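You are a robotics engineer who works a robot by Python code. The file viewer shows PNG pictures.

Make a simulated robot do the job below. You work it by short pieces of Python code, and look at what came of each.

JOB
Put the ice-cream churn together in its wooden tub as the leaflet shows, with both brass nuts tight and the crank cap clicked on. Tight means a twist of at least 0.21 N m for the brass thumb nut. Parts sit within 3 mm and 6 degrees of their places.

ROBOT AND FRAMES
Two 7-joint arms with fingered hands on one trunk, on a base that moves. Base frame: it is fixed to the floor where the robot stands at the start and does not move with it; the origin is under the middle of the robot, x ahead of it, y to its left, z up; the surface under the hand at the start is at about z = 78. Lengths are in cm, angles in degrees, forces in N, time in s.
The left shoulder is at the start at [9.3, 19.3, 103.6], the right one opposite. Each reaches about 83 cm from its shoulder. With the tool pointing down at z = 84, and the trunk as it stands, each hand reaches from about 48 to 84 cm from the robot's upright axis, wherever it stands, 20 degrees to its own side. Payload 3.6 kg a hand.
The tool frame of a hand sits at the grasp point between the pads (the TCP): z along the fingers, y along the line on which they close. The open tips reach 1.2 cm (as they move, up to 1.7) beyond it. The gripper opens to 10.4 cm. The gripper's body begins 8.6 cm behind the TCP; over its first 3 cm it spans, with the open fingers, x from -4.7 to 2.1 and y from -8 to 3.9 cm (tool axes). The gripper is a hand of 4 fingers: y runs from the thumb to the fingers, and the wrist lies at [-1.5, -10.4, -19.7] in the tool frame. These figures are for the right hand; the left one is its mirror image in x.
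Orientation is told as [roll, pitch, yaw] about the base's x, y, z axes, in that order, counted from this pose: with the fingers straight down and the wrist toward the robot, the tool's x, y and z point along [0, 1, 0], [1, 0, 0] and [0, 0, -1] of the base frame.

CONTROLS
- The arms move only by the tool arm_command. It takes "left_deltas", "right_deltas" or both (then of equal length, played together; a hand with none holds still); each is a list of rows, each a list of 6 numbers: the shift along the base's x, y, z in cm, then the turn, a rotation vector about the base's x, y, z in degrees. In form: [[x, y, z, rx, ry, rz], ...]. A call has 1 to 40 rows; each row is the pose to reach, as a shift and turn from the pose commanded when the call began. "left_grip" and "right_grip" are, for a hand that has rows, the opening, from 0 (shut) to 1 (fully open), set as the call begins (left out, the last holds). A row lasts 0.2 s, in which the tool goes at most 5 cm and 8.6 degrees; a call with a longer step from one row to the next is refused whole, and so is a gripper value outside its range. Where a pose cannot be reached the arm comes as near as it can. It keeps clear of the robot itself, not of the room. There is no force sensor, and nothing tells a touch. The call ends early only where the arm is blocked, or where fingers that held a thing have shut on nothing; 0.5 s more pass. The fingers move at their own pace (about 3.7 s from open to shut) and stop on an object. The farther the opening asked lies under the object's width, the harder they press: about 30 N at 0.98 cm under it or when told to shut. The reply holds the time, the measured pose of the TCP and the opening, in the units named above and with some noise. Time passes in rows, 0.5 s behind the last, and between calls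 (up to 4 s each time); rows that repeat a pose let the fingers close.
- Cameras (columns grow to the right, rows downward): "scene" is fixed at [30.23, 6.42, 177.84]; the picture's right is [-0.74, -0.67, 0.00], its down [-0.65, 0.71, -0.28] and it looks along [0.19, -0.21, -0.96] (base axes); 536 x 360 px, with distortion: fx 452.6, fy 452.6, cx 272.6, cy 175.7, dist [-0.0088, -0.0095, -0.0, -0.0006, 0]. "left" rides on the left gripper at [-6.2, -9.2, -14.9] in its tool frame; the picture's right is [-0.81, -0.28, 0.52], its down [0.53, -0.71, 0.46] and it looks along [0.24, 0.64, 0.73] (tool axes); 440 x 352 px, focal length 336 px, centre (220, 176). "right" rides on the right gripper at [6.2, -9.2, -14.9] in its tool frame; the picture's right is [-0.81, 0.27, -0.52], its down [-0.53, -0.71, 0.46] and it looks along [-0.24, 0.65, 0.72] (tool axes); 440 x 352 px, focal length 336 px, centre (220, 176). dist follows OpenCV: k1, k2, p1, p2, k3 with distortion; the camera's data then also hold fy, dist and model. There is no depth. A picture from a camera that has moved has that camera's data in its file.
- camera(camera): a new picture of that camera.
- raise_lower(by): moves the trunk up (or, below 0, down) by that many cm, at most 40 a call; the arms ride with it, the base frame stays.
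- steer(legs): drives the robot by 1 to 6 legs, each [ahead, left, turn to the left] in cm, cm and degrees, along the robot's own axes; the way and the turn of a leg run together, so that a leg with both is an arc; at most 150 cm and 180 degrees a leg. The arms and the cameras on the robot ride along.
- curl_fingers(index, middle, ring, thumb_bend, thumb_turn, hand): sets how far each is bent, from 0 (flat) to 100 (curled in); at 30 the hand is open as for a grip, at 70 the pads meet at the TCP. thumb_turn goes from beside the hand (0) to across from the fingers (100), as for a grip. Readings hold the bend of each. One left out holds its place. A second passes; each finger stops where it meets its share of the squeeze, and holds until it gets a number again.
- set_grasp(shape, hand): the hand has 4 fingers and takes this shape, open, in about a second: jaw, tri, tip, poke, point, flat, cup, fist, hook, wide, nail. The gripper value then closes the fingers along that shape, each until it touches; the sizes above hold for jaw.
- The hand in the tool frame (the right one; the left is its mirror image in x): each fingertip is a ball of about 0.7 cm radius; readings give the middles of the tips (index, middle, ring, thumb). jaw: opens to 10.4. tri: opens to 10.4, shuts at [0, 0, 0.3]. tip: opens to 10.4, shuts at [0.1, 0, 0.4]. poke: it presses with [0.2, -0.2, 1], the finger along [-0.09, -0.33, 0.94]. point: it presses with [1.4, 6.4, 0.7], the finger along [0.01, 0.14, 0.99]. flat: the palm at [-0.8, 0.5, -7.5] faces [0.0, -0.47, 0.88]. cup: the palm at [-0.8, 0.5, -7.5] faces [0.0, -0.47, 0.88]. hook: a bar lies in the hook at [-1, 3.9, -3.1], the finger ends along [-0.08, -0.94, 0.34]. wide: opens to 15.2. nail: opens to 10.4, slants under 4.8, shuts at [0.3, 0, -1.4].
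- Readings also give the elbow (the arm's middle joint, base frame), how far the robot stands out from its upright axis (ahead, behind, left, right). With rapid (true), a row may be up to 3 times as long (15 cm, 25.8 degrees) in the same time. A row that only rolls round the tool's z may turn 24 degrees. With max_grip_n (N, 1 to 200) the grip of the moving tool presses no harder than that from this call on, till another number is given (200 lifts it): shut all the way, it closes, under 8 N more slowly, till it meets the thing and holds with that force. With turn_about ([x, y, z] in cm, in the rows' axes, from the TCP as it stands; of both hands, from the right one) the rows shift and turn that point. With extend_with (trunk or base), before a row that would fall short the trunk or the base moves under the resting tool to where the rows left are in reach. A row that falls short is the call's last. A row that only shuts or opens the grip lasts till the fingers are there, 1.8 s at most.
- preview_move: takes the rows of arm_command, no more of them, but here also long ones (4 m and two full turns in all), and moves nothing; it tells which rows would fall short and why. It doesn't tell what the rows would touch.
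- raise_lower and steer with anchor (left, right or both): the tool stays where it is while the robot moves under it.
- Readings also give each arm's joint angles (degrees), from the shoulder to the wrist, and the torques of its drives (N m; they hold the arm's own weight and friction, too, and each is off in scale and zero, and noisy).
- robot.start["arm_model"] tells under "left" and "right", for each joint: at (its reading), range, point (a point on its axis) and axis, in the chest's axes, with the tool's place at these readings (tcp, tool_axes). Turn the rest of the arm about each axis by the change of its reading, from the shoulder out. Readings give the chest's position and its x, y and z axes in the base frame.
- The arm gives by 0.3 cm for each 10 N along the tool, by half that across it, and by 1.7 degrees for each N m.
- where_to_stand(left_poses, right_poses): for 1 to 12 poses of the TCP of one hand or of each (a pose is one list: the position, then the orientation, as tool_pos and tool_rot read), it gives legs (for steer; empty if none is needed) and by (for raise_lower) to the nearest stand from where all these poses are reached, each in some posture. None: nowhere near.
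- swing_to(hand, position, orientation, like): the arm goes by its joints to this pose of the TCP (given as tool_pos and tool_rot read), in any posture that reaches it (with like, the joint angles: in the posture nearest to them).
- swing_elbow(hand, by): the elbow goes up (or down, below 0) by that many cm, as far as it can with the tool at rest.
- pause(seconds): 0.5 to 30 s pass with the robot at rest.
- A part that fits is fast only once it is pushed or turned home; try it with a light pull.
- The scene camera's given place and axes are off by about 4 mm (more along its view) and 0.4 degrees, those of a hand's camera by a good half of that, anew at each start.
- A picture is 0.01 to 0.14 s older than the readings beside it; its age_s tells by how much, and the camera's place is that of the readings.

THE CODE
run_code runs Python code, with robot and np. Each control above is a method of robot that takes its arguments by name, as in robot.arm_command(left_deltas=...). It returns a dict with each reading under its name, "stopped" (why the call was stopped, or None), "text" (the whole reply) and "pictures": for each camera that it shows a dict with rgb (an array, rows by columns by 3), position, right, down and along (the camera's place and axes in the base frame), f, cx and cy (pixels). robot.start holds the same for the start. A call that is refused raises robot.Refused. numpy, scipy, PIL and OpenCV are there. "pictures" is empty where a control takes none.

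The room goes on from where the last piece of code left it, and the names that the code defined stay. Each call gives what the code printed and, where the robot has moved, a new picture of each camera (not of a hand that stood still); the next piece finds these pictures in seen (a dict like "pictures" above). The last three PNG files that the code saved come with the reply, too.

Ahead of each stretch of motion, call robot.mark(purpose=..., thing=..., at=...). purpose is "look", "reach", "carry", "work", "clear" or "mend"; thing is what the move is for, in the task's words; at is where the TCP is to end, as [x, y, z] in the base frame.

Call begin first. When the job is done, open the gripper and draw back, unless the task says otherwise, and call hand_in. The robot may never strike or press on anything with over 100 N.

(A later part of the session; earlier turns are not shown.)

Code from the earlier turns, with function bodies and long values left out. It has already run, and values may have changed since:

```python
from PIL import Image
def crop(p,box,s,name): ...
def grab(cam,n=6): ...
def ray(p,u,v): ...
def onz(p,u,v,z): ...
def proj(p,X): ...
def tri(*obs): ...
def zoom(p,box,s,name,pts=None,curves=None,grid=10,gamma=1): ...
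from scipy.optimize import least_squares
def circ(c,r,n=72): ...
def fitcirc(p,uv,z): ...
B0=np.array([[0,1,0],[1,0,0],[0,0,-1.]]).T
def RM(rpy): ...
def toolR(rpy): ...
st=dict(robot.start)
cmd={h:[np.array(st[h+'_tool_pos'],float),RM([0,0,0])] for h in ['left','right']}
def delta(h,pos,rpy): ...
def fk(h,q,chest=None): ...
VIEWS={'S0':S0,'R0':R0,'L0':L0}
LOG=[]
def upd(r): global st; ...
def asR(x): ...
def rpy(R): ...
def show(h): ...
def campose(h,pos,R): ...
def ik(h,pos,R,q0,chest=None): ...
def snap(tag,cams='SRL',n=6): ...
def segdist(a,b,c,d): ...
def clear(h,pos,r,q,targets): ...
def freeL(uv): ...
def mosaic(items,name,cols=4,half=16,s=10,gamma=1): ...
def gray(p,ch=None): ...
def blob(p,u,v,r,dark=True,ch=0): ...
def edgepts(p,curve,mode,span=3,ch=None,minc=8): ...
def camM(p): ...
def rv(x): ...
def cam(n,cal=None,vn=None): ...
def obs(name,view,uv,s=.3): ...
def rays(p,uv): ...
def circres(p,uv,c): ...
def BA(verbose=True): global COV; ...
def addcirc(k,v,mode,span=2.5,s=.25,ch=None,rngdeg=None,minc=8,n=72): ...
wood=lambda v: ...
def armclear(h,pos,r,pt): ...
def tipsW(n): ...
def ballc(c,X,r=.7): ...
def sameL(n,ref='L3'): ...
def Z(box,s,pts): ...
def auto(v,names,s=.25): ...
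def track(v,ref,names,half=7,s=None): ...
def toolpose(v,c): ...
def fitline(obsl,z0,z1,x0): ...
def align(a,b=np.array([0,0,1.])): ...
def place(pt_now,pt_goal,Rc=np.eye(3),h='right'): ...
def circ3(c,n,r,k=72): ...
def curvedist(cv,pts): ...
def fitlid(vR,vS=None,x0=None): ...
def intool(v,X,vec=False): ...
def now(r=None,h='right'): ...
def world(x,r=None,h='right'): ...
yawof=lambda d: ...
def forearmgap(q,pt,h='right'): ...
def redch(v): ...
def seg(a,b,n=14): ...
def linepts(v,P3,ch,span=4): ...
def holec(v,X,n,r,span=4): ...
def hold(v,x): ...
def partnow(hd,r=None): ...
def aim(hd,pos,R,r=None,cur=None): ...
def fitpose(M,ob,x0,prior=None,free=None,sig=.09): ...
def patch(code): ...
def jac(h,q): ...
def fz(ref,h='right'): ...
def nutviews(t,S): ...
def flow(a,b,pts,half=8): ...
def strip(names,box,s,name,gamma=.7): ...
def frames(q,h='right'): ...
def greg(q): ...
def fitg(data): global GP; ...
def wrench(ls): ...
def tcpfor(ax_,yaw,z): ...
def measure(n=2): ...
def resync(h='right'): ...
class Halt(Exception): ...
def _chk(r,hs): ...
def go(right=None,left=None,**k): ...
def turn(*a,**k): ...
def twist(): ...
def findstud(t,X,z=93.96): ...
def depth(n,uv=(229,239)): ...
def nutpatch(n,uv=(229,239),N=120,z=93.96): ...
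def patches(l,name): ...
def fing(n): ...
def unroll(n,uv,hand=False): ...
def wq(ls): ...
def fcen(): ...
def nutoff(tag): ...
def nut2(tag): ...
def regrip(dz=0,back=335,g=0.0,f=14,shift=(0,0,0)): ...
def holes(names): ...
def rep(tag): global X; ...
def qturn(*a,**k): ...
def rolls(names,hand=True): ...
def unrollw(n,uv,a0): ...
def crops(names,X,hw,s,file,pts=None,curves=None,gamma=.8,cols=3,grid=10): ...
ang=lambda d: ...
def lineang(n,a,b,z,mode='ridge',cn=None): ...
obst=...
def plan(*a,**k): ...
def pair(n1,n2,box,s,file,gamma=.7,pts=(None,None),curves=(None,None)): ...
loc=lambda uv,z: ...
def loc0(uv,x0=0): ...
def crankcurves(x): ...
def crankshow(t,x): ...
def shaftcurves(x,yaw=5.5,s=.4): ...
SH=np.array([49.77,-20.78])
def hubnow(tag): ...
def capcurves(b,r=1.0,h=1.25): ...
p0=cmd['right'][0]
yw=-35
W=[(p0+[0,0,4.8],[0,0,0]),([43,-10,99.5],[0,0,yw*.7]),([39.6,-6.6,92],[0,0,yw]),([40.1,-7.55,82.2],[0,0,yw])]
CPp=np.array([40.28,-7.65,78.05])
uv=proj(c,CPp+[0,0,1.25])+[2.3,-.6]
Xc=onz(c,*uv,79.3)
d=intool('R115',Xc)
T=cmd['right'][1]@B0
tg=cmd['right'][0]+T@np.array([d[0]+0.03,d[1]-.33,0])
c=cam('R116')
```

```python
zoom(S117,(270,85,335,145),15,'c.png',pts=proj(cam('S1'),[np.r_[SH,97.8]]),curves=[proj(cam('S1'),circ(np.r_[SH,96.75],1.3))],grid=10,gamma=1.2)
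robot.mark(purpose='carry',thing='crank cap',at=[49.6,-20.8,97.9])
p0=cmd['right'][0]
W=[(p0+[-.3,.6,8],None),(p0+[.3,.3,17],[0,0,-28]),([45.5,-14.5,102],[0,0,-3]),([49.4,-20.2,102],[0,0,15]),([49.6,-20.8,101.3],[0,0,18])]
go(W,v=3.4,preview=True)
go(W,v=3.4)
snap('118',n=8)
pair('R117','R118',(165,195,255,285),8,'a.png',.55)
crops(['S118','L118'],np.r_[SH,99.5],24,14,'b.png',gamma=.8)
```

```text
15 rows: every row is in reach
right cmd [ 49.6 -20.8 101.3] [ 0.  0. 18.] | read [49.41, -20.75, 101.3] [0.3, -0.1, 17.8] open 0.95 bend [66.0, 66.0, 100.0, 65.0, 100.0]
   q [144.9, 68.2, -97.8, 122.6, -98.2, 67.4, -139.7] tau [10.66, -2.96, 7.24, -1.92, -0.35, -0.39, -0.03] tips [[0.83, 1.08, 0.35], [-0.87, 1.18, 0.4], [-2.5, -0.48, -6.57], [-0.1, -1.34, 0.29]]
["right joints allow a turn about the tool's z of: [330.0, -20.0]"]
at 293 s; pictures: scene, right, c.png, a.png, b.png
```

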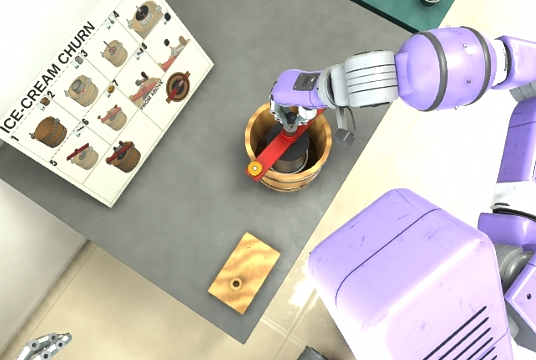

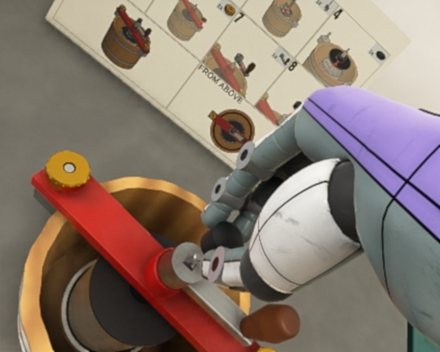

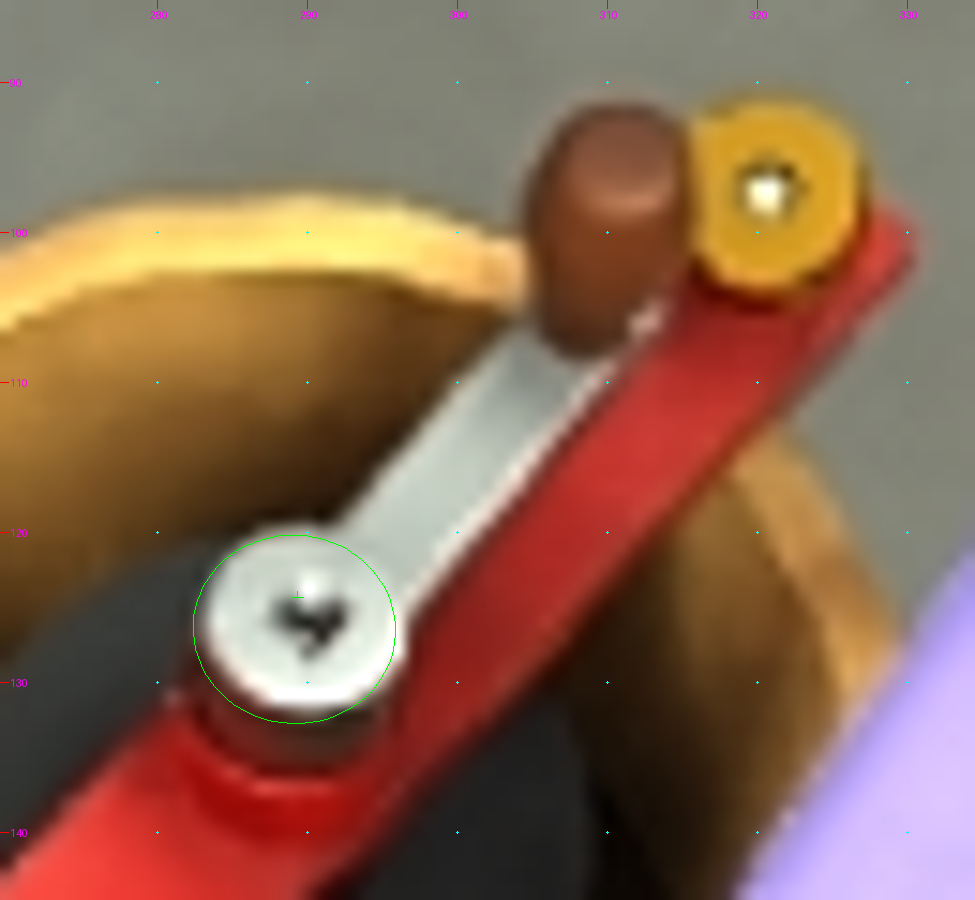

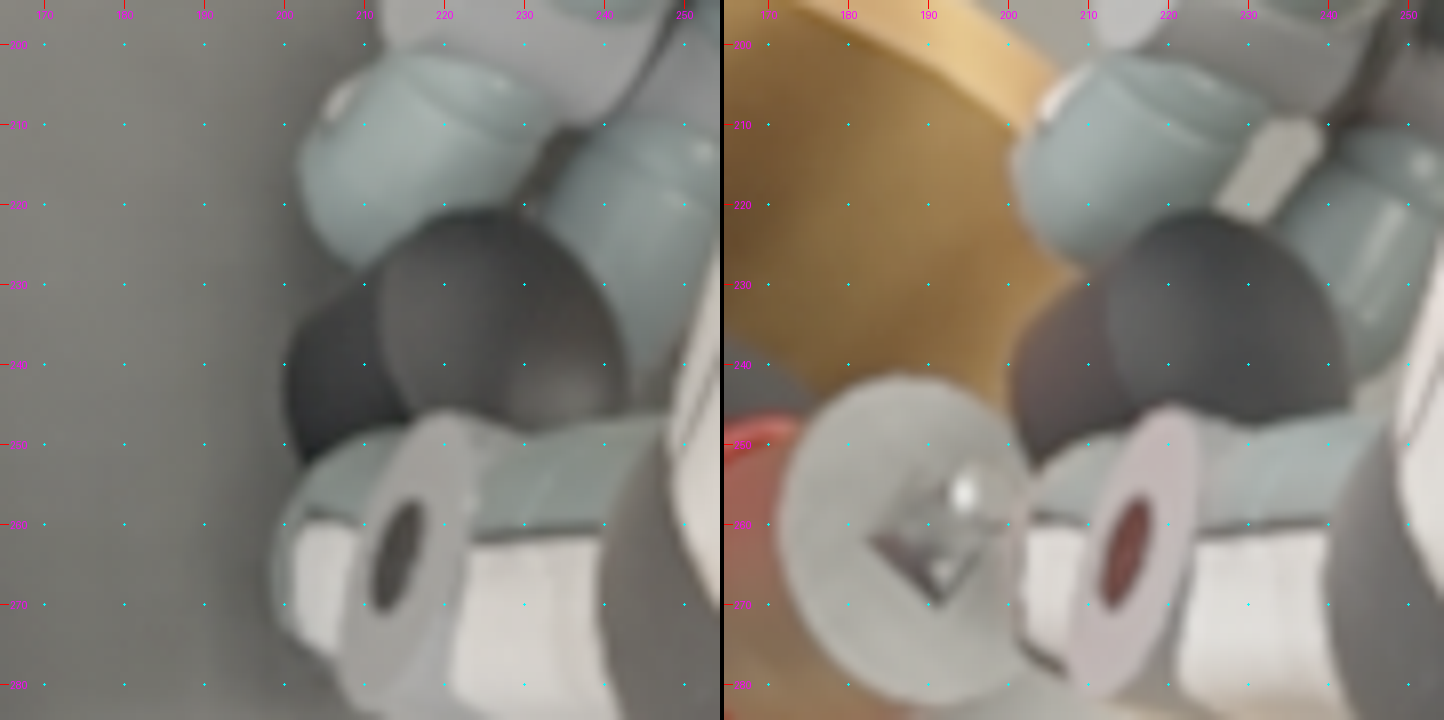

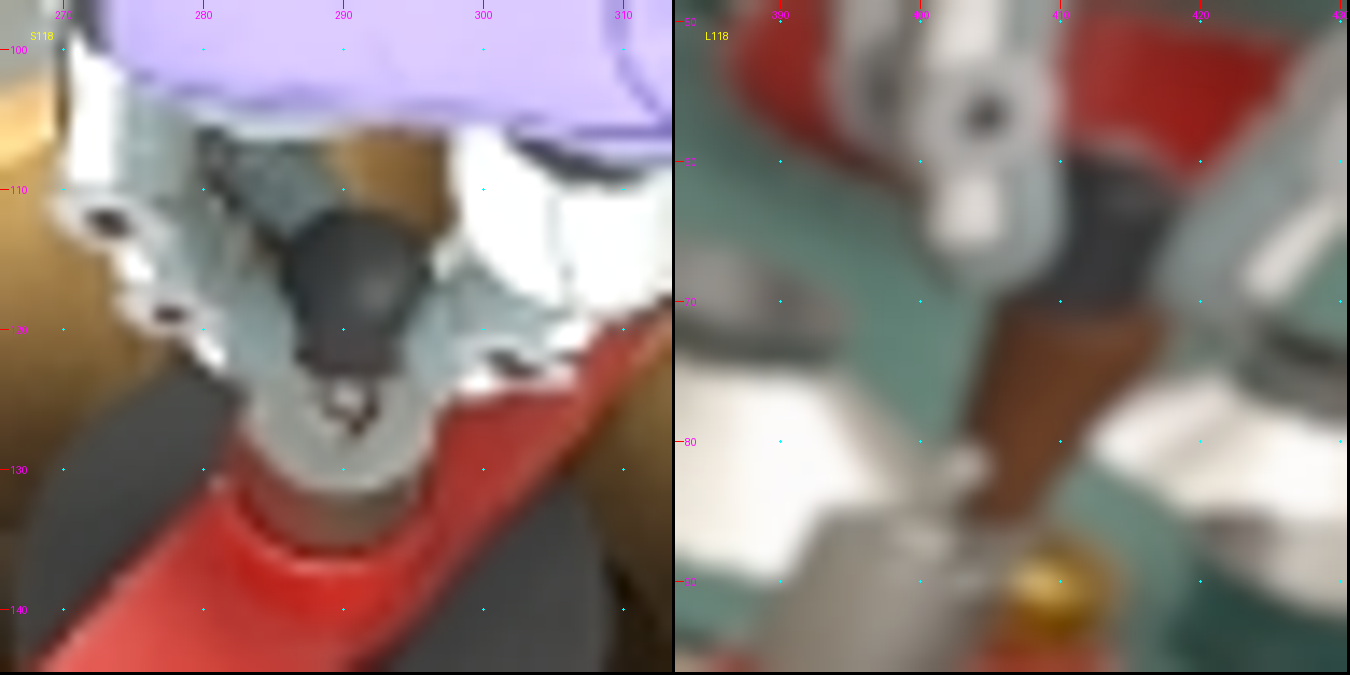

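```python
def fitcirc(view,cn,X,r,mode,span=2.5,minc=4,mask=None,ch=None):
    v=VIEWS[view];c=cam(cn);cv=proj(c,circ(X,r,90));d=np.zeros(2);c0=proj(c,X)
    for it in range(3):
        e=edgepts(v,cv+d,mode,span,ch=ch,minc=minc)
        if mask is not None: e=e[[bool(mask(*(k-c0-d))) for k in e]]
        s=least_squares(lambda y:curvedist(cv+y,e),d,loss='cauchy',f_scale=.3);d=s.x
    return c0+d,len(e),cv+d
c=cam('R118');p,T=c['tool']
hubR,n1,k1=fitcirc('R118','R118',onz(c,187.5,261.7,96.9),1.3,'any')
capR,n2,k2=fitcirc('R118','R118',onz(c,227.3,238.6,p[2]+.25),1.0,'up',mask=lambda u,v:v<5 and u>-11)
hubS,n3,k3=fitcirc('S117','S1',onz(cam('S1'),289.85,125.6,96.9),1.3,'down',span=1.8)
capS,n4,k4=fitcirc('S118','S1',onz(cam('S1'),290.8,116.4,101.5),1.0,'up',span=1.8,mask=lambda u,v:v<1)
print(hubR,n1,capR,n2,hubS,n3,capS,n4,p)
def solveD(rv,hubR,capR,hubS,capS):
    c=cam(rv);p,T=c['tool'];cs=cam('S1')
    def f(x):
        D,C,Hs=x[:3],x[3:6],x[6:]
        return np.r_[(proj(c,C)-capR)/.3,(proj(c,C-D)-hubR)/.3,(proj(cs,Hs)-hubS)/.15,(proj(cs,Hs+D)-capS)/.2,(C[2]-p[2]-.25)/.15,(Hs[2]-96.85)/.15,(C[2]-D[2]-96.9)/.2]
    s=least_squares(f,np.r_[0,0,4,p,SH,96.85]);print('D',s.x[:3],'+-',np.sqrt(np.diag(np.linalg.inv(s.jac.T@s.jac)))[:3],'cap in tool',T.T@(s.x[3:6]-p),'hub R',s.x[3:6]-s.x[:3],'hub S',s.x[6:],s.fun.round(1));return s.x
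xD=solveD('R118',hubR,capR,hubS,capS)
Hs=xD[6:];Cs=Hs+xD[:3]
zoom(R118,(165,205,255,290),10,'a.png',curves=[k1,k2,proj(c,circ(xD[3:6]-[0,0,1.25],1))],grid=0,gamma=.6)
crops(['S118','L118'],np.r_[SH,99.5],22,15,'b.png',gamma=.8,curves=capcurves(Cs-[0,0,1.25])+[circ(Hs,1.3),circ(Hs+[0,0,1],.25)],grid=0)
```

```text
[190.11 261.61] 89 [227.59 238.09] 36 [290.01 125.68] 91 [290.96 116.19] 52 [ 49.43 -20.85 101.35]
D [-0.01  0.04  4.6 ] +- [0.07 0.03 0.12] cap in tool [-0.09  0.27 -0.21] hub R [ 49.72 -20.9   96.96] hub S [ 49.73 -20.98  96.85] [ 0.  -0.1 -0.   0.1 -0.1 -0.   0.1  0.  -0.3  0.   0.3]
at 293 s; pictures: a.png, b.png
```

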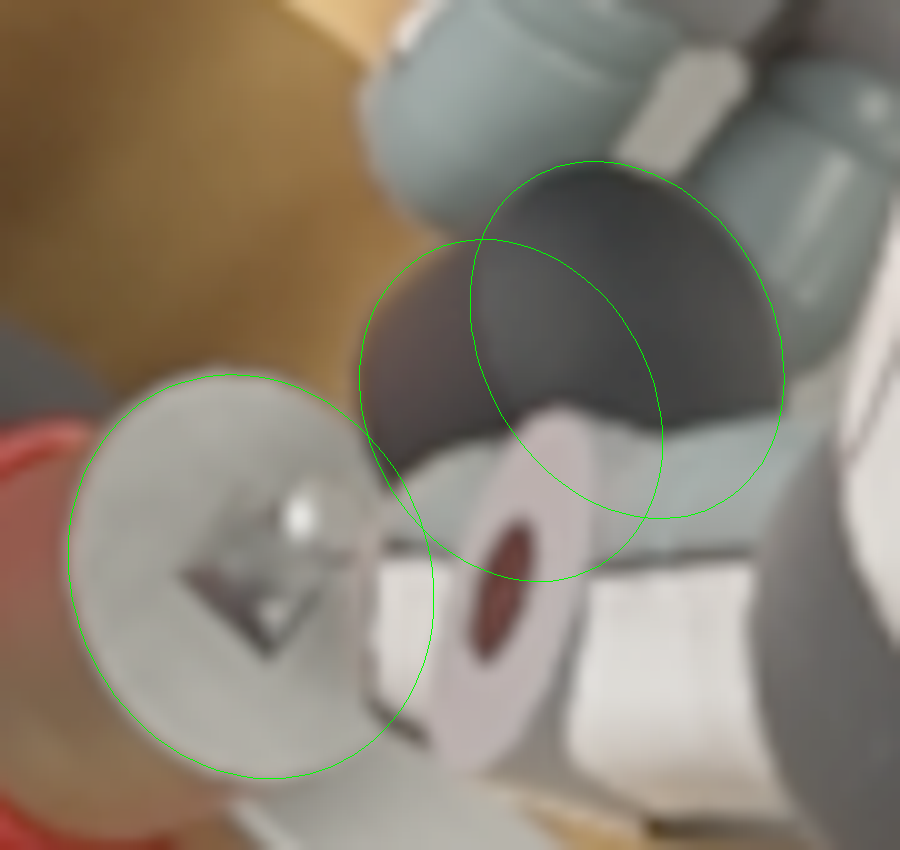

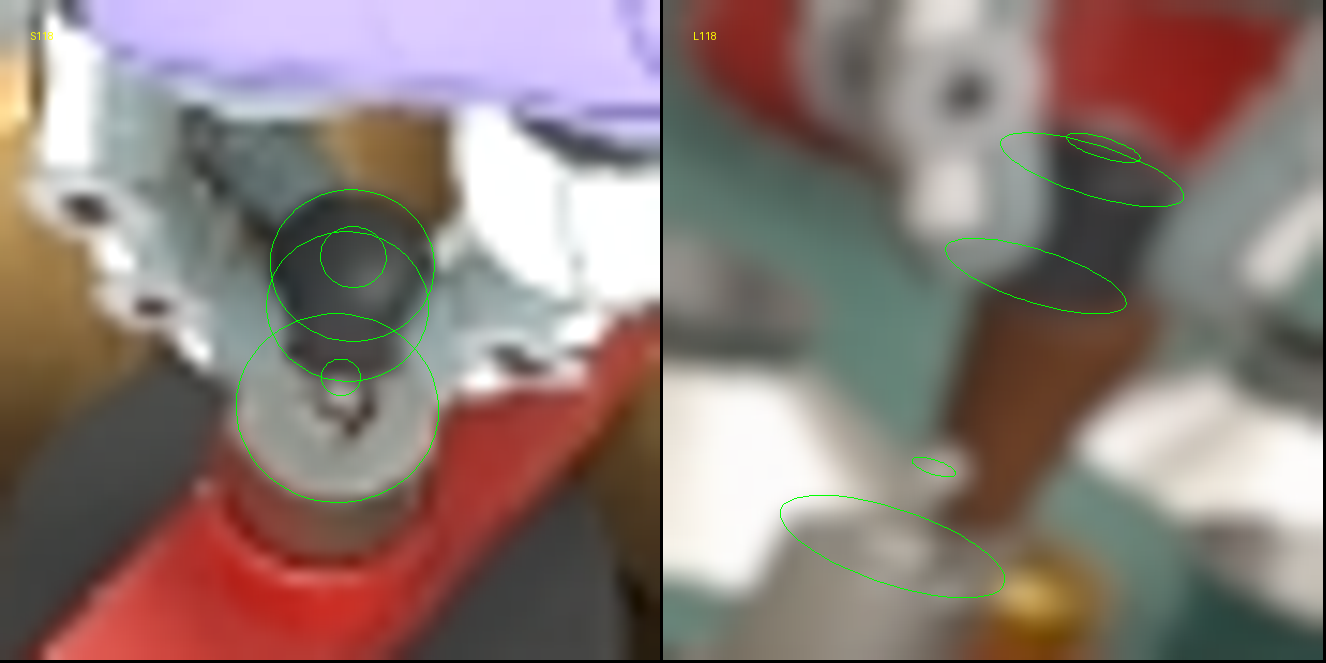

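```python
c=cam('R118');p,T=c['tool'];capT=T.T@(xD[3:6]-p)
def lstud(tag):
    c=cam('R'+tag);sl=blob(VIEWS['R'+tag],*proj(c,np.array([49.72,-10.62,93.96])),9.5,dark=False,ch=2);sl=blob(VIEWS['R'+tag],*sl,9.5,dark=False,ch=2);return onz(c,*sl,93.96)
hubrel=(xD[3:6]-xD[:3])-lstud('118');print(hubrel)
def capnow(tag):
    snap(tag,'SRL',n=8);c=cam('R'+tag);p,T=c['tool']
    uv,n2,k2=fitcirc('R'+tag,'R'+tag,p+T@capT,1.0,'up',mask=lambda u,v:v<5 and u>-11)
    D=p+T@capT-(lstud(tag)+hubrel)
    uvs,n4,k4=fitcirc('S'+tag,'S1',Hs+D,1.0,'up',span=1.8,mask=lambda u,v:v<1)
    DS=onz(cam('S1'),*uvs,Hs[2]+D[2])-Hs;w=wq(LOG[-1:])
    print(tag,'cmd z %.2f'%cmd['right'][0][2],'tcp',p,'cap uv',uv,'D R',D,'D S',DS,'F',w.round(2),'op',st['right_opening'])
    a=zoom(VIEWS['R'+tag],(175,205,255,285),6,None,grid=0,gamma=.6)
    u,v=proj(cam('L26'),Hs).astype(int);b=zoom(VIEWS['L'+tag],(u-18,v-25,u+22,v+15),12,None,grid=0,gamma=.8)
    u,v=proj(cam('S1'),Hs).astype(int);e=zoom(VIEWS['S'+tag],(u-15,v-17,u+15,v+13),16,None,grid=0,gamma=.8)
    M=Image.new('RGB',(1448,480));M.paste(a,(0,0));M.paste(b,(484,0));M.paste(e,(968,0));M.save('cap%s.png'%tag)
    return (D+DS)/2,w
go([(cmd['right'][0]+[0.01,-.04,-2.0],None)],v=.8,quiet=True)
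D,w=capnow('119')
if np.linalg.norm(D[:2])<.25:
    p=cmd['right'][0]
    go([(p+np.r_[-D[:2],-.12],None),(p+np.r_[-D[:2],-.75],None)],v=.22,quiet=True)
    D,w=capnow('120')
```

```text
[ -0.01 -10.29   3.  ]
["right joints allow a turn about the tool's z of: [330.0, -20.0]"]
119 cmd z 99.30 tcp [ 49.69 -20.88  99.23] cap uv [227.65 237.97] D R [0.22 0.05 2.48] D S [0.23 0.02 2.48] F [0.24 0.31 0.22 0.01 0.   0.01] op 0.96
["right joints allow a turn about the tool's z of: [330.0, -20.0]"]
120 cmd z 98.55 tcp [ 49.41 -20.99  98.54] cap uv [227.35 237.38] D R [0.03 0.02 1.79] D S [0.05 0.02 1.79] F [ 0.51  0.16 -0.4  -0.01  0.    0.01] op 0.96
at 295 s; pictures: scene, right, cap119.png, cap120.png
```

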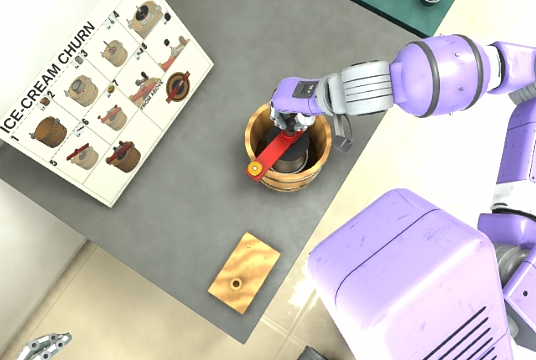

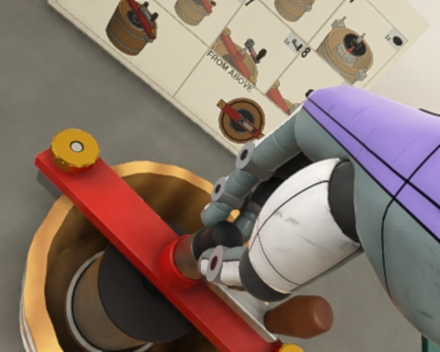

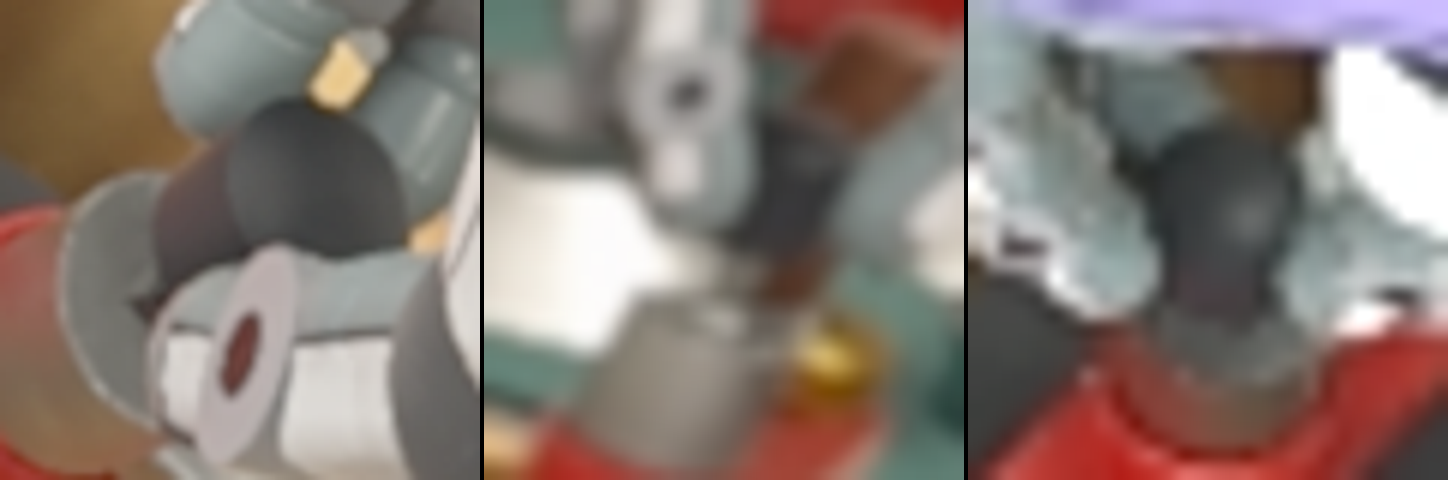

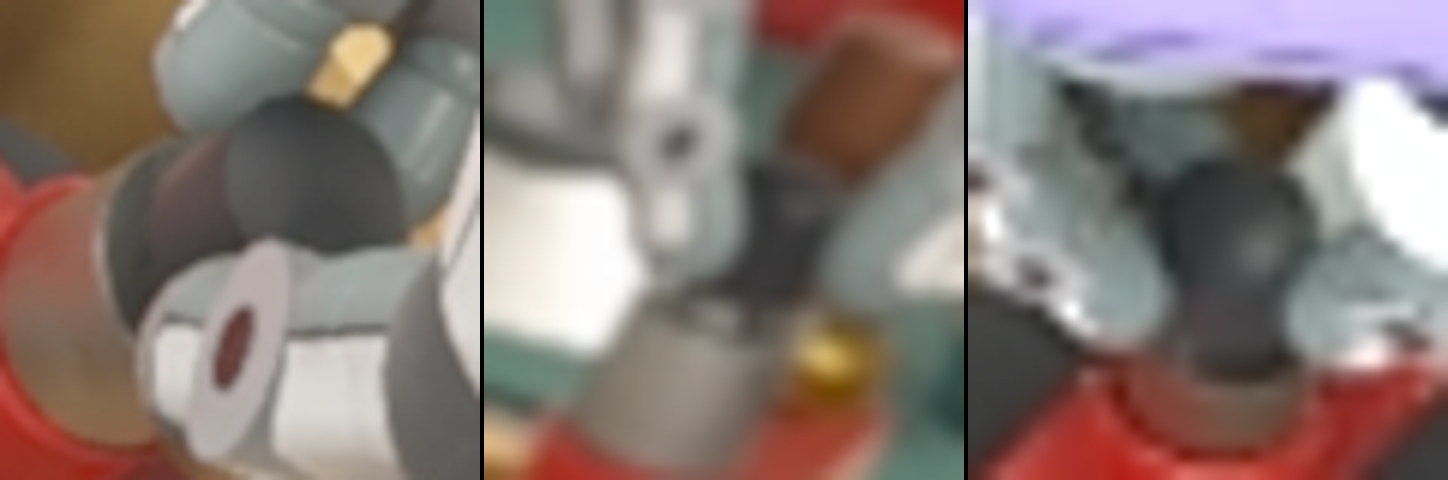

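```python
robot.mark(purpose='work',thing='crank cap',at=[49.4,-20.9,97.7])
go([(cmd['right'][0]+[-.02,0,-.5],None)],v=.17,quiet=True,max_grip_n=20,right_grip=0.0)
D,w=capnow('121')
if w[2]<8:
    go([(cmd['right'][0]+[0,0,-.3],None)],v=.15,quiet=True)
    D,w=capnow('122')
```

```text
["right joints allow a turn about the tool's z of: [310.0, -20.0]"]
121 cmd z 98.05 tcp [ 49.37 -20.94  98.29] cap uv [227.74 237.59] D R [-0.07  0.04  1.54] D S [-0.06  0.05  1.54] F [ 0.36  0.16  3.53 -0.01  0.01 -0.02] op 0.9
["right joints allow a turn about the tool's z of: [330.0, -20.0]"]
122 cmd z 97.75 tcp [ 49.35 -20.78  98.16] cap uv [228.48 237.37] D R [-0.04  0.07  1.42] D S [-0.04  0.03  1.42] F [-1.06 -0.62  7.98  0.02 -0.    0.06] op 1.06
at 297 s; pictures: scene, right, cap121.png, cap122.png
```

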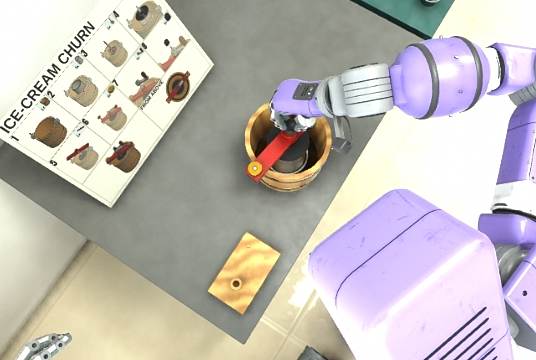

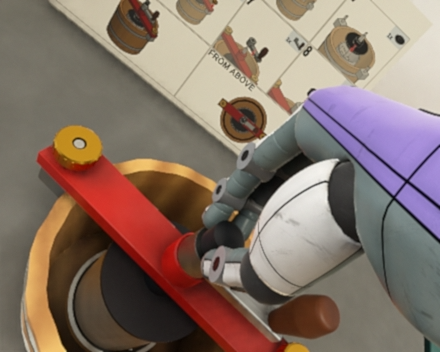

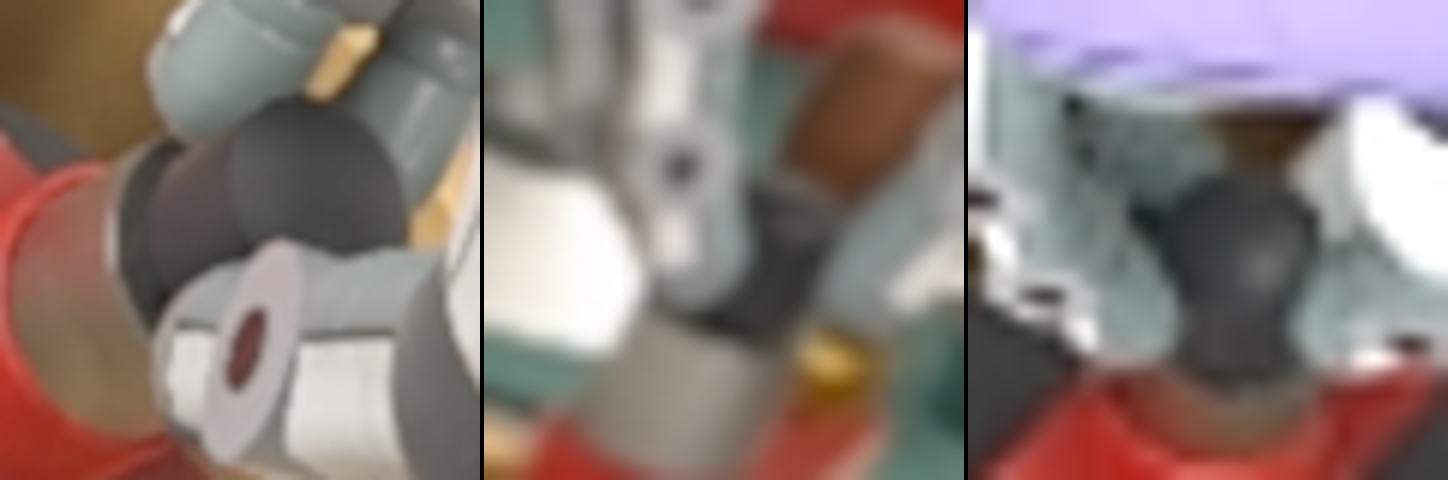

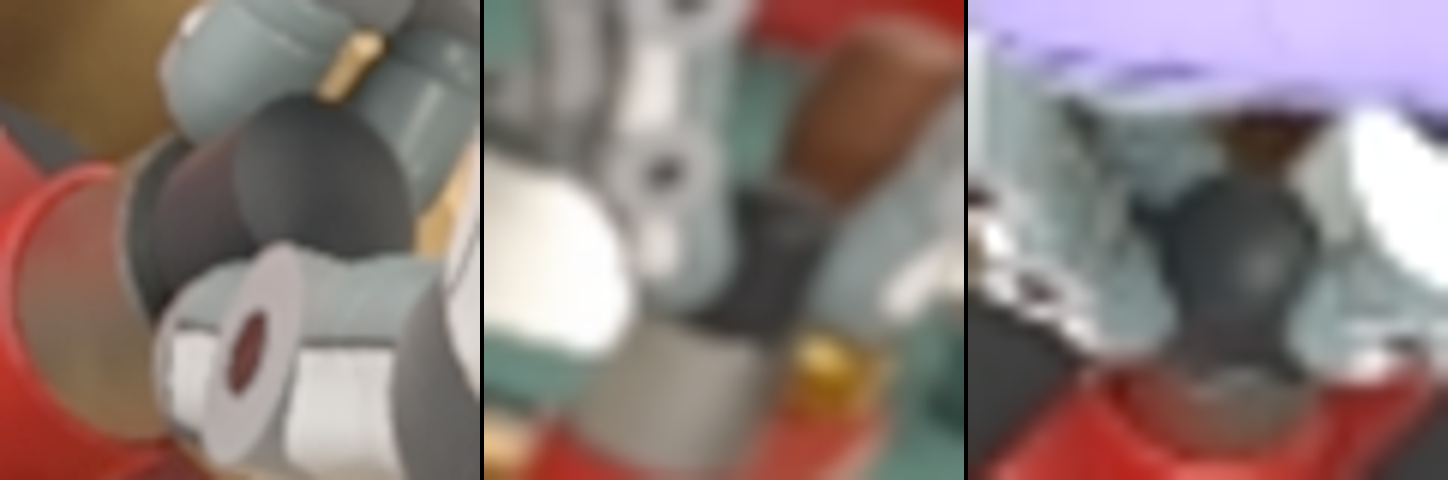

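```python
def capgap(tag):
    c=cam('R'+tag);p,T=c['tool'];Hh=lstud(tag)+hubrel
    uh,n1,k1=fitcirc('R'+tag,'R'+tag,Hh,1.25,'ridge',span=3,minc=2,mask=lambda u,v:u<-8 and v<9)
    uc,n2,k2=fitcirc('R'+tag,'R'+tag,Hh+[0,0,1.45],1.0,'up',span=3,mask=lambda u,v:v<5 and u>-11)
    Xh=onz(c,*uh,Hh[2]);s=least_squares(lambda z:proj(c,Xh+[0,0,z[0]])-uc,[1.4]);return round(float(s.x[0]),3),s.fun.round(1),n1,n2
for t in('120','121','122'): print(t,capgap(t))
go([(cmd['right'][0]+[0,0,-.35],None)],v=.15,quiet=True,max_grip_n=25,right_grip=0.0)
D,w=capnow('123');print(capgap('123'),st['right_fingertips'])
```

```text
120 (1.832, array([0.1, 0.2]), 22, 36)
121 (1.68, array([-0.6, -1. ]), 21, 34)
122 (1.632, array([-0.1, -0.1]), 23, 34)
["right joints allow a turn about the tool's z of: [330.0, -20.0]"]
123 cmd z 97.40 tcp [ 49.41 -20.8   97.9 ] cap uv [229.45 236.14] D R [-0.    0.11  1.15] D S [0.13 0.   1.15] F [ 0.26  0.25 10.05 -0.01 -0.01 -0.01] op 1.06
(1.534, array([-0.4, -0.6]), 19, 35) [[1.11, 1.0, 0.34], [-1.08, 1.12, 0.26], [-2.5, -0.48, -6.57], [0.18, -1.34, 0.15]]
at 298 s; pictures: scene, cap123.png
```

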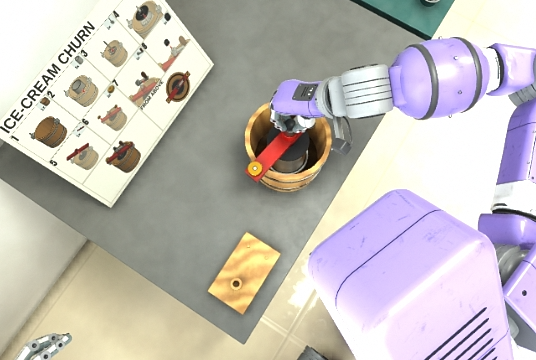

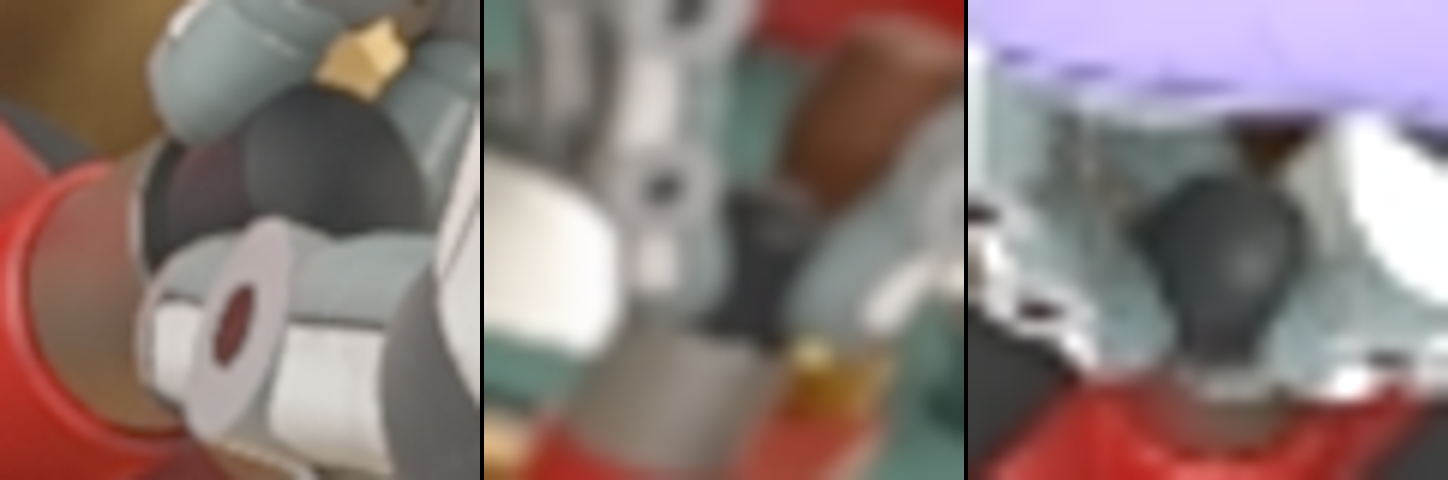

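```python
go([(np.r_[cmd['right'][0][:2],98.3],None)],v=.25,quiet=True,max_grip_n=18)
D,w=capnow('124');print(capgap('124'),st['right_fingertips'])
```

```text
["right joints allow a turn about the tool's z of: [330.0, -20.0]"]
124 cmd z 98.30 tcp [ 49.42 -20.87  98.19] cap uv [229.29 236.96] D R [-0.05 -0.    1.44] D S [ 0.06 -0.05  1.44] F [ 0.94  1.94 -3.77  0.02 -0.    0.04] op 0.93
(1.598, array([-0.5, -0.8]), 21, 36) [[0.85, 0.96, 0.39], [-0.99, 1.19, 0.44], [-2.5, -0.48, -6.57], [0.05, -1.31, 0.38]]
at 299 s; pictures: scene, cap124.png
```

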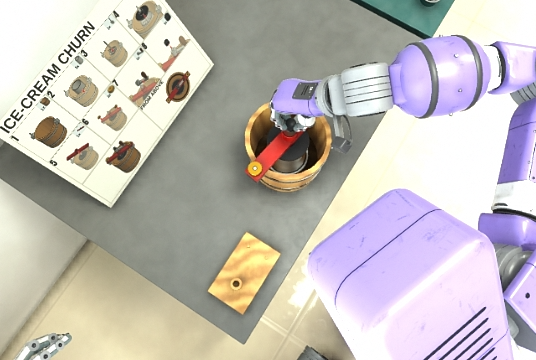

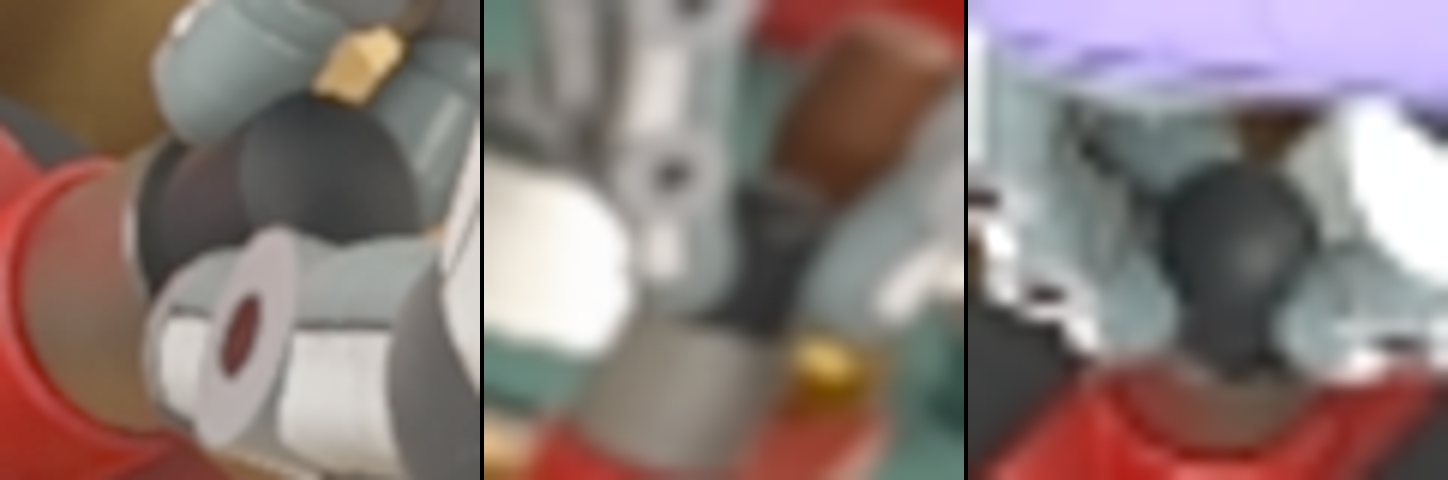

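```python
go([(None,None)],right_grip=0.27,quiet=True)
snap('125',n=8);print(capgap('125'))
p=cmd['right'][0];T=cmd['right'][1]@B0
tg=p+T@np.array([-.3,.25,0]);tg[2]=101.2
go([(p+[0,0,1.6],None),(tg,None)],v=1.2,quiet=True)
snap('126',n=8)
r=upd(robot.set_grasp(shape='poke',hand='right'));show('right')
snap('127',n=8)
crops(['R125','R126','R127'],np.r_[Hs[:2],97.5],36,6,'a.png',gamma=.6,grid=0)
crops(['L125','L126','L127'],np.r_[Hs[:2],98],20,11,'b.png',gamma=.8,grid=0)
```

```text
["right joints allow a turn about the tool's z of: [330.0, -20.0]"]
(1.599, array([-0.1, -0.2]), 23, 36)
["right joints allow a turn about the tool's z of: [290.0, -20.0]"]
right cmd [ 49.69 -21.08 101.2 ] [ 0.  0. 18.] | read [49.62, -21.13, 101.23] [0.1, -0.1, 17.7] open 0.0 bend [69.0, 90.0, 91.0, 100.0, 93.0]
   q [145.8, 68.4, -99.3, 122.2, -98.2, 66.6, -140.3] tau [10.58, -3.0, 7.27, -1.67, -0.36, -0.39, -0.04] tips [[0.12, 0.39, 0.37], [-0.93, -0.34, -4.23], [-2.5, -0.7, -4.94], [1.09, 0.05, -3.82]]
at 303 s; pictures: scene, right, a.png, b.png
```

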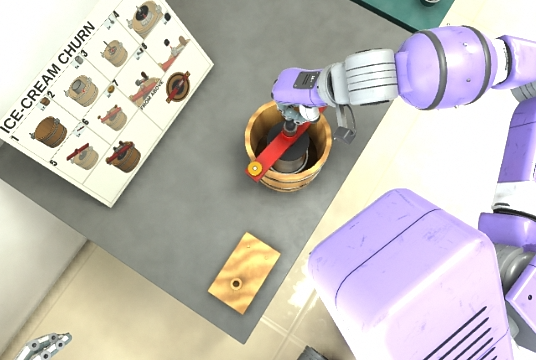

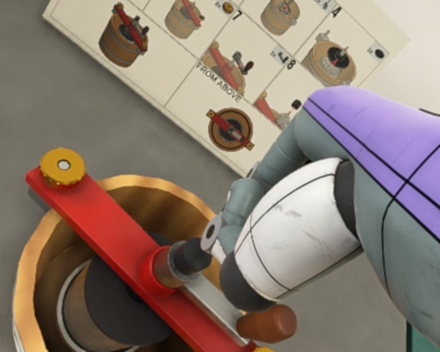

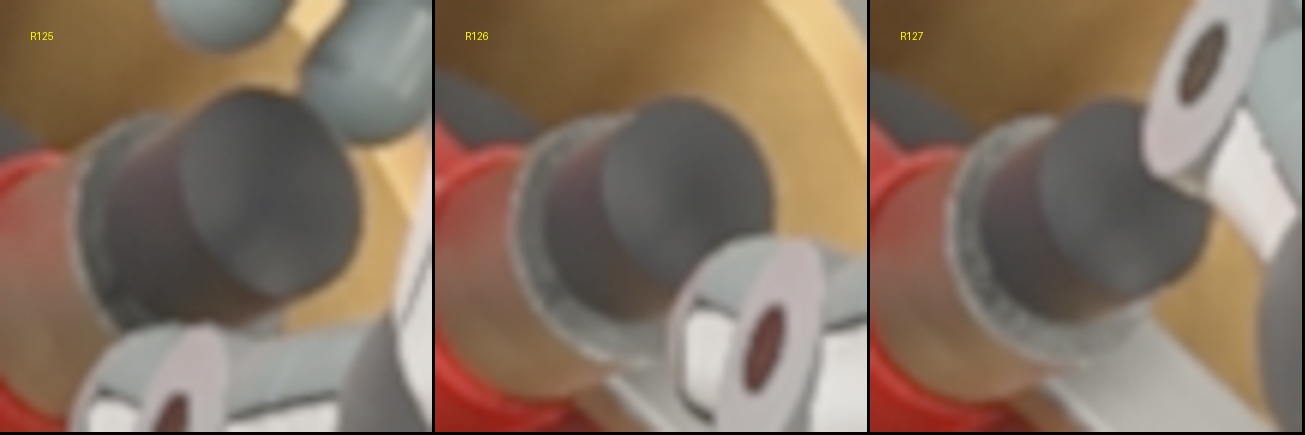

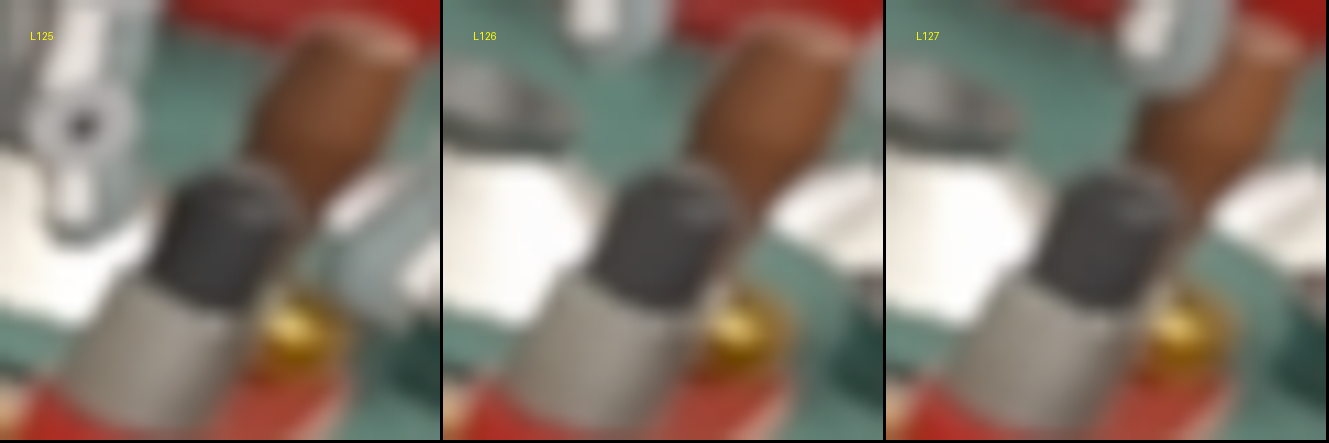

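```python
def capgap2(tag):
    c=cam('R'+tag);p,T=c['tool'];Hh=lstud(tag)+hubrel
    uh,n1,k1=fitcirc('R'+tag,'R'+tag,Hh,1.25,'ridge',span=3,minc=2,mask=lambda u,v:u<-3 and v>-15)
    uc,n2,k2=fitcirc('R'+tag,'R'+tag,Hh+[0,0,.2],1.0,'up',span=2.2,minc=2,mask=lambda u,v:u<0 and v>-10)
    Xh=onz(c,*uh,Hh[2]);s=least_squares(lambda z:proj(c,Xh+[0,0,z[0]])-uc,[.2]);return round(float(s.x[0]),3),s.fun.round(1),n1,n2,Xh
for t in('125','126','127'): print(capgap2(t))
Xh=capgap2('127')[4];d=intool('R127',Xh)+[.05,-.30,0];print(d)
tip=np.array(st['right_fingertips'][0]);T=cmd['right'][1]@B0
sh=T@np.r_[d[:2]-tip[:2]+[0,.04],0];print(sh)
ztouch=Xh[2]+1.5+.3+.7+tip[2];print(ztouch)
xy=cmd['right'][0][:2]+sh[:2]
robot.mark(purpose='work',thing='crank cap',at=[float(xy[0]),float(xy[1]),float(ztouch-1.0)])
go([(np.r_[xy,ztouch+.5],None),(np.r_[xy,ztouch-.35],None)],v=.4)
def pk(tag):
    snap(tag,n=6);w=wq(LOG[-1:]);print(tag,'cmd',cmd['right'][0],'tcp',cam('R'+tag)['tool'][0],'tip',st['right_fingertips'][0],'cap',intool('R'+tag,lstud(tag)+hubrel)+[.05,-.3,0],'F',w.round(2))
    crops(['L'+tag,'S'+tag],np.r_[Hs[:2],98.5],20,11,'b.png',gamma=.8,grid=0);return w
w=pk('128')
```

```text
(0.243, array([-0.1, -0.1]), 23, 27, array([ 49.63, -20.98,  96.96]))
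(0.235, array([-0., -0.]), 30, 31, array([ 49.58, -20.91,  96.96]))
(0.227, array([0.1, 0.2]), 32, 30, array([ 49.65, -20.97,  96.96]))
[ 0.24 -0.17  4.24]
[-0.53 -0.05  0.  ]
99.82617741387911
right cmd [ 49.16 -21.13  99.48] [ 0.  0. 18.] | read [49.11, -21.25, 99.83] [0.2, -0.2, 17.7] open 0.0 bend [71.0, 93.0, 95.0, 100.0, 100.0]
   q [144.2, 69.7, -99.9, 124.2, -100.5, 65.4, -139.1] tau [8.72, -3.1, 5.66, -1.71, -0.29, -0.03, -0.01] tips [[0.15, -0.14, 0.32], [-0.92, -0.37, -4.71], [-2.44, -0.71, -5.53], [0.56, -0.46, -4.07]]
["right joints allow a turn about the tool's z of: [330.0, -20.0]"]
128 cmd [ 49.16 -21.13  99.48] tcp [ 49.1  -21.26  99.77] tip [0.15, -0.14, 0.32] cap [0.14 0.36 2.81] F [-0.22  0.41  4.04  0.01 -0.    0.04]
at 305 s; pictures: scene, right, b.png
```

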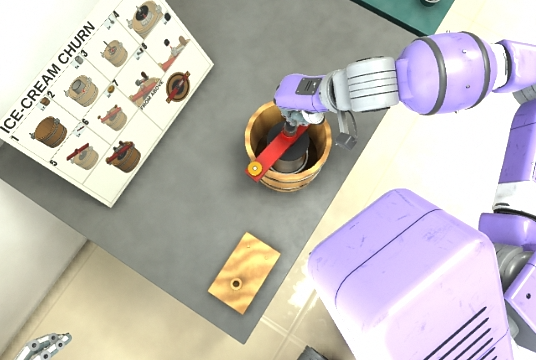

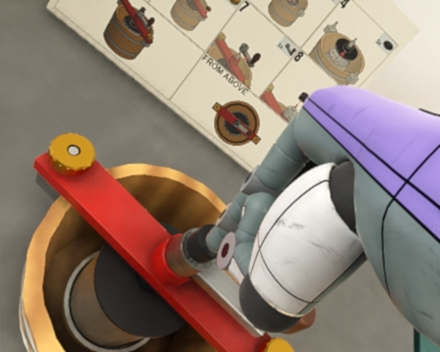

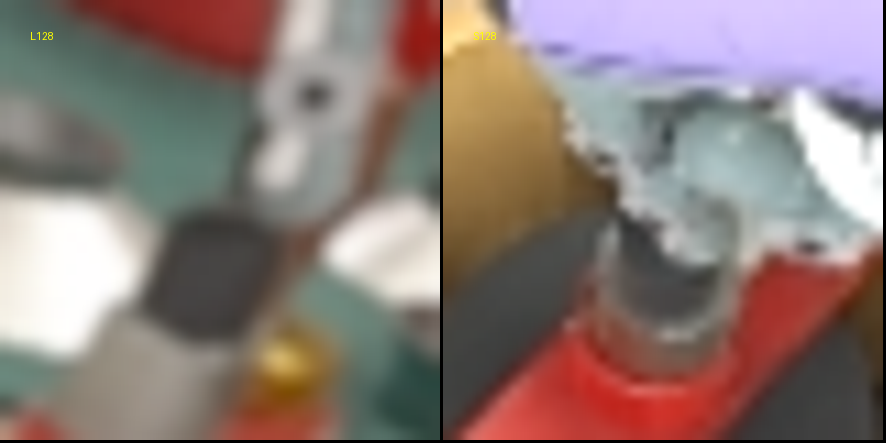

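```python
sh=T@np.array([0,.42,0]);xy=cmd['right'][0][:2]+sh[:2]
go([(np.r_[xy-sh[:2]*.6,99.95],None),(np.r_[xy,99.95],None),(np.r_[xy,99.3],None)],v=.35,quiet=True,ease=False)
w=pk('129');K=130
for k in range(4):
    off=(intool('R%d'%(K-1),lstud(str(K-1))+hubrel)+[.05,-.3,0])[:2]-np.array(st['right_fingertips'][0][:2])
    if w[2]>24 or np.linalg.norm(off)>.42: break
    go([(cmd['right'][0]+[0,0,-.35],None)],quiet=True)
    w=pk(str(K));K+=1
print([(t,capgap2(str(t))[0]) for t in range(128,K)])
```

```text
["right joints allow a turn about the tool's z of: [330.0, -20.0]"]
129 cmd [ 49.56 -21.    99.3 ] tcp [ 49.75 -21.    99.65] tip [0.33, -0.05, 0.19] cap [ 0.15 -0.35  2.7 ] F [ 1.92  0.9   9.21 -0.02 -0.02 -0.04]
["right joints allow a turn about the tool's z of: [330.0, -20.0]"]
130 cmd [ 49.56 -21.    98.95] tcp [ 49.71 -20.96  99.83] tip [0.29, -0.17, 0.16] cap [ 0.13 -0.27  2.87] F [ 2.44  1.05 14.64 -0.02 -0.01 -0.09]
["right joints allow a turn about the tool's z of: [330.0, -20.0]"]
131 cmd [ 49.56 -21.    98.6 ] tcp [ 49.63 -20.99  99.61] tip [0.31, -0.09, 0.27] cap [ 0.05 -0.32  2.65] F [ 2.95 -0.11 19.99  0.01 -0.02 -0.09]
["right joints allow a turn about the tool's z of: [310.0, -20.0]"]
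132 cmd [ 49.56 -21.    98.25] tcp [ 49.99 -20.96  99.61] tip [0.29, -0.42, 0.15] cap [ 0.09 -0.55  2.65] F [ 7.2  -0.29 26.97  0.01 -0.01 -0.02]
[(128, 0.228), (129, 0.218), (130, 0.212), (131, 0.224), (132, 0.199)]
at 308 s; pictures: scene, right, b.png
```

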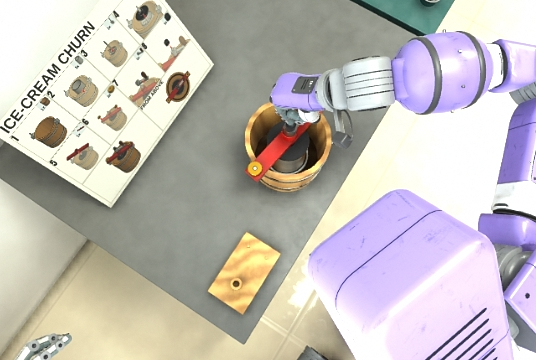

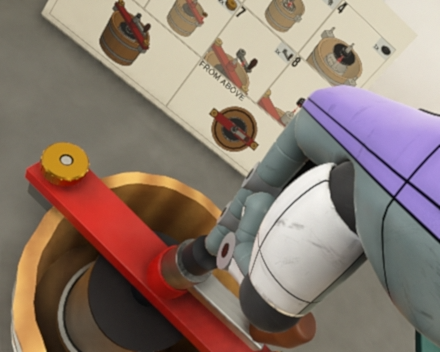

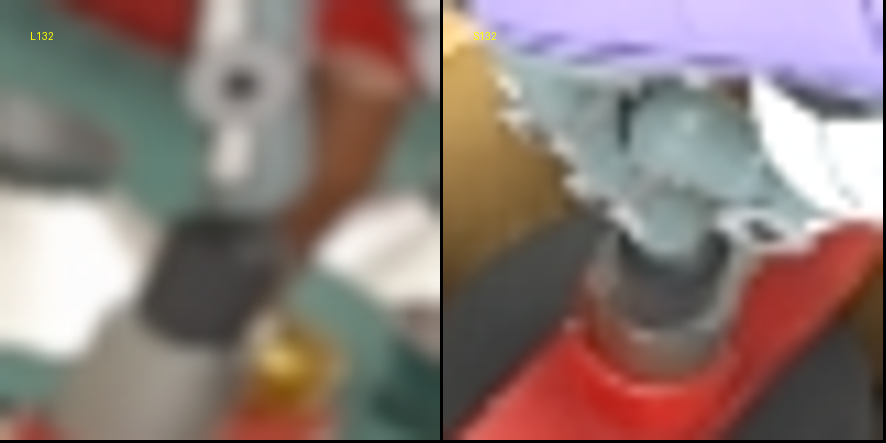

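```python
robot.mark(purpose='clear',thing='crank cap',at=[49.45,-20.95,101.3])
go([([49.56,-21,99.9],None),([49.45,-20.95,101.3],None)],v=.8,quiet=True)
snap('133',n=8)
for t in list(range(120,128))+[133]:
    try: print(t,capgap2(str(t))[:4])
    except Exception as e: print(t,e)
crops(['R114','R121','R122','R123','R124','R125'],np.r_[Hs[:2],97.3],30,7,'a.png',gamma=.6,grid=0)
crops(['L121','L122','L123','L124','L125','L133'],np.r_[Hs[:2],97],20,10,'b.png',gamma=.8,grid=5)
```

```text
["right joints allow a turn about the tool's z of: [330.0, -20.0]"]
120 (0.224, array([2.4, 3.9]), 21, 20)
121 (-0.084, array([2.8, 5. ]), 20, 9)
122 (0.402, array([-3.6, -5.8]), 25, 10)
123 (-0.063, array([1.9, 3.1]), 24, 25)
124 (-0.129, array([1. , 1.7]), 25, 26)
125 (0.243, array([-0.1, -0.1]), 23, 27)
126 (0.235, array([-0., -0.]), 30, 31)
127 (0.227, array([0.1, 0.2]), 32, 30)
133 (0.212, array([-0.2, -0.3]), 31, 30)
at 310 s; pictures: scene, right, a.png, b.png
```

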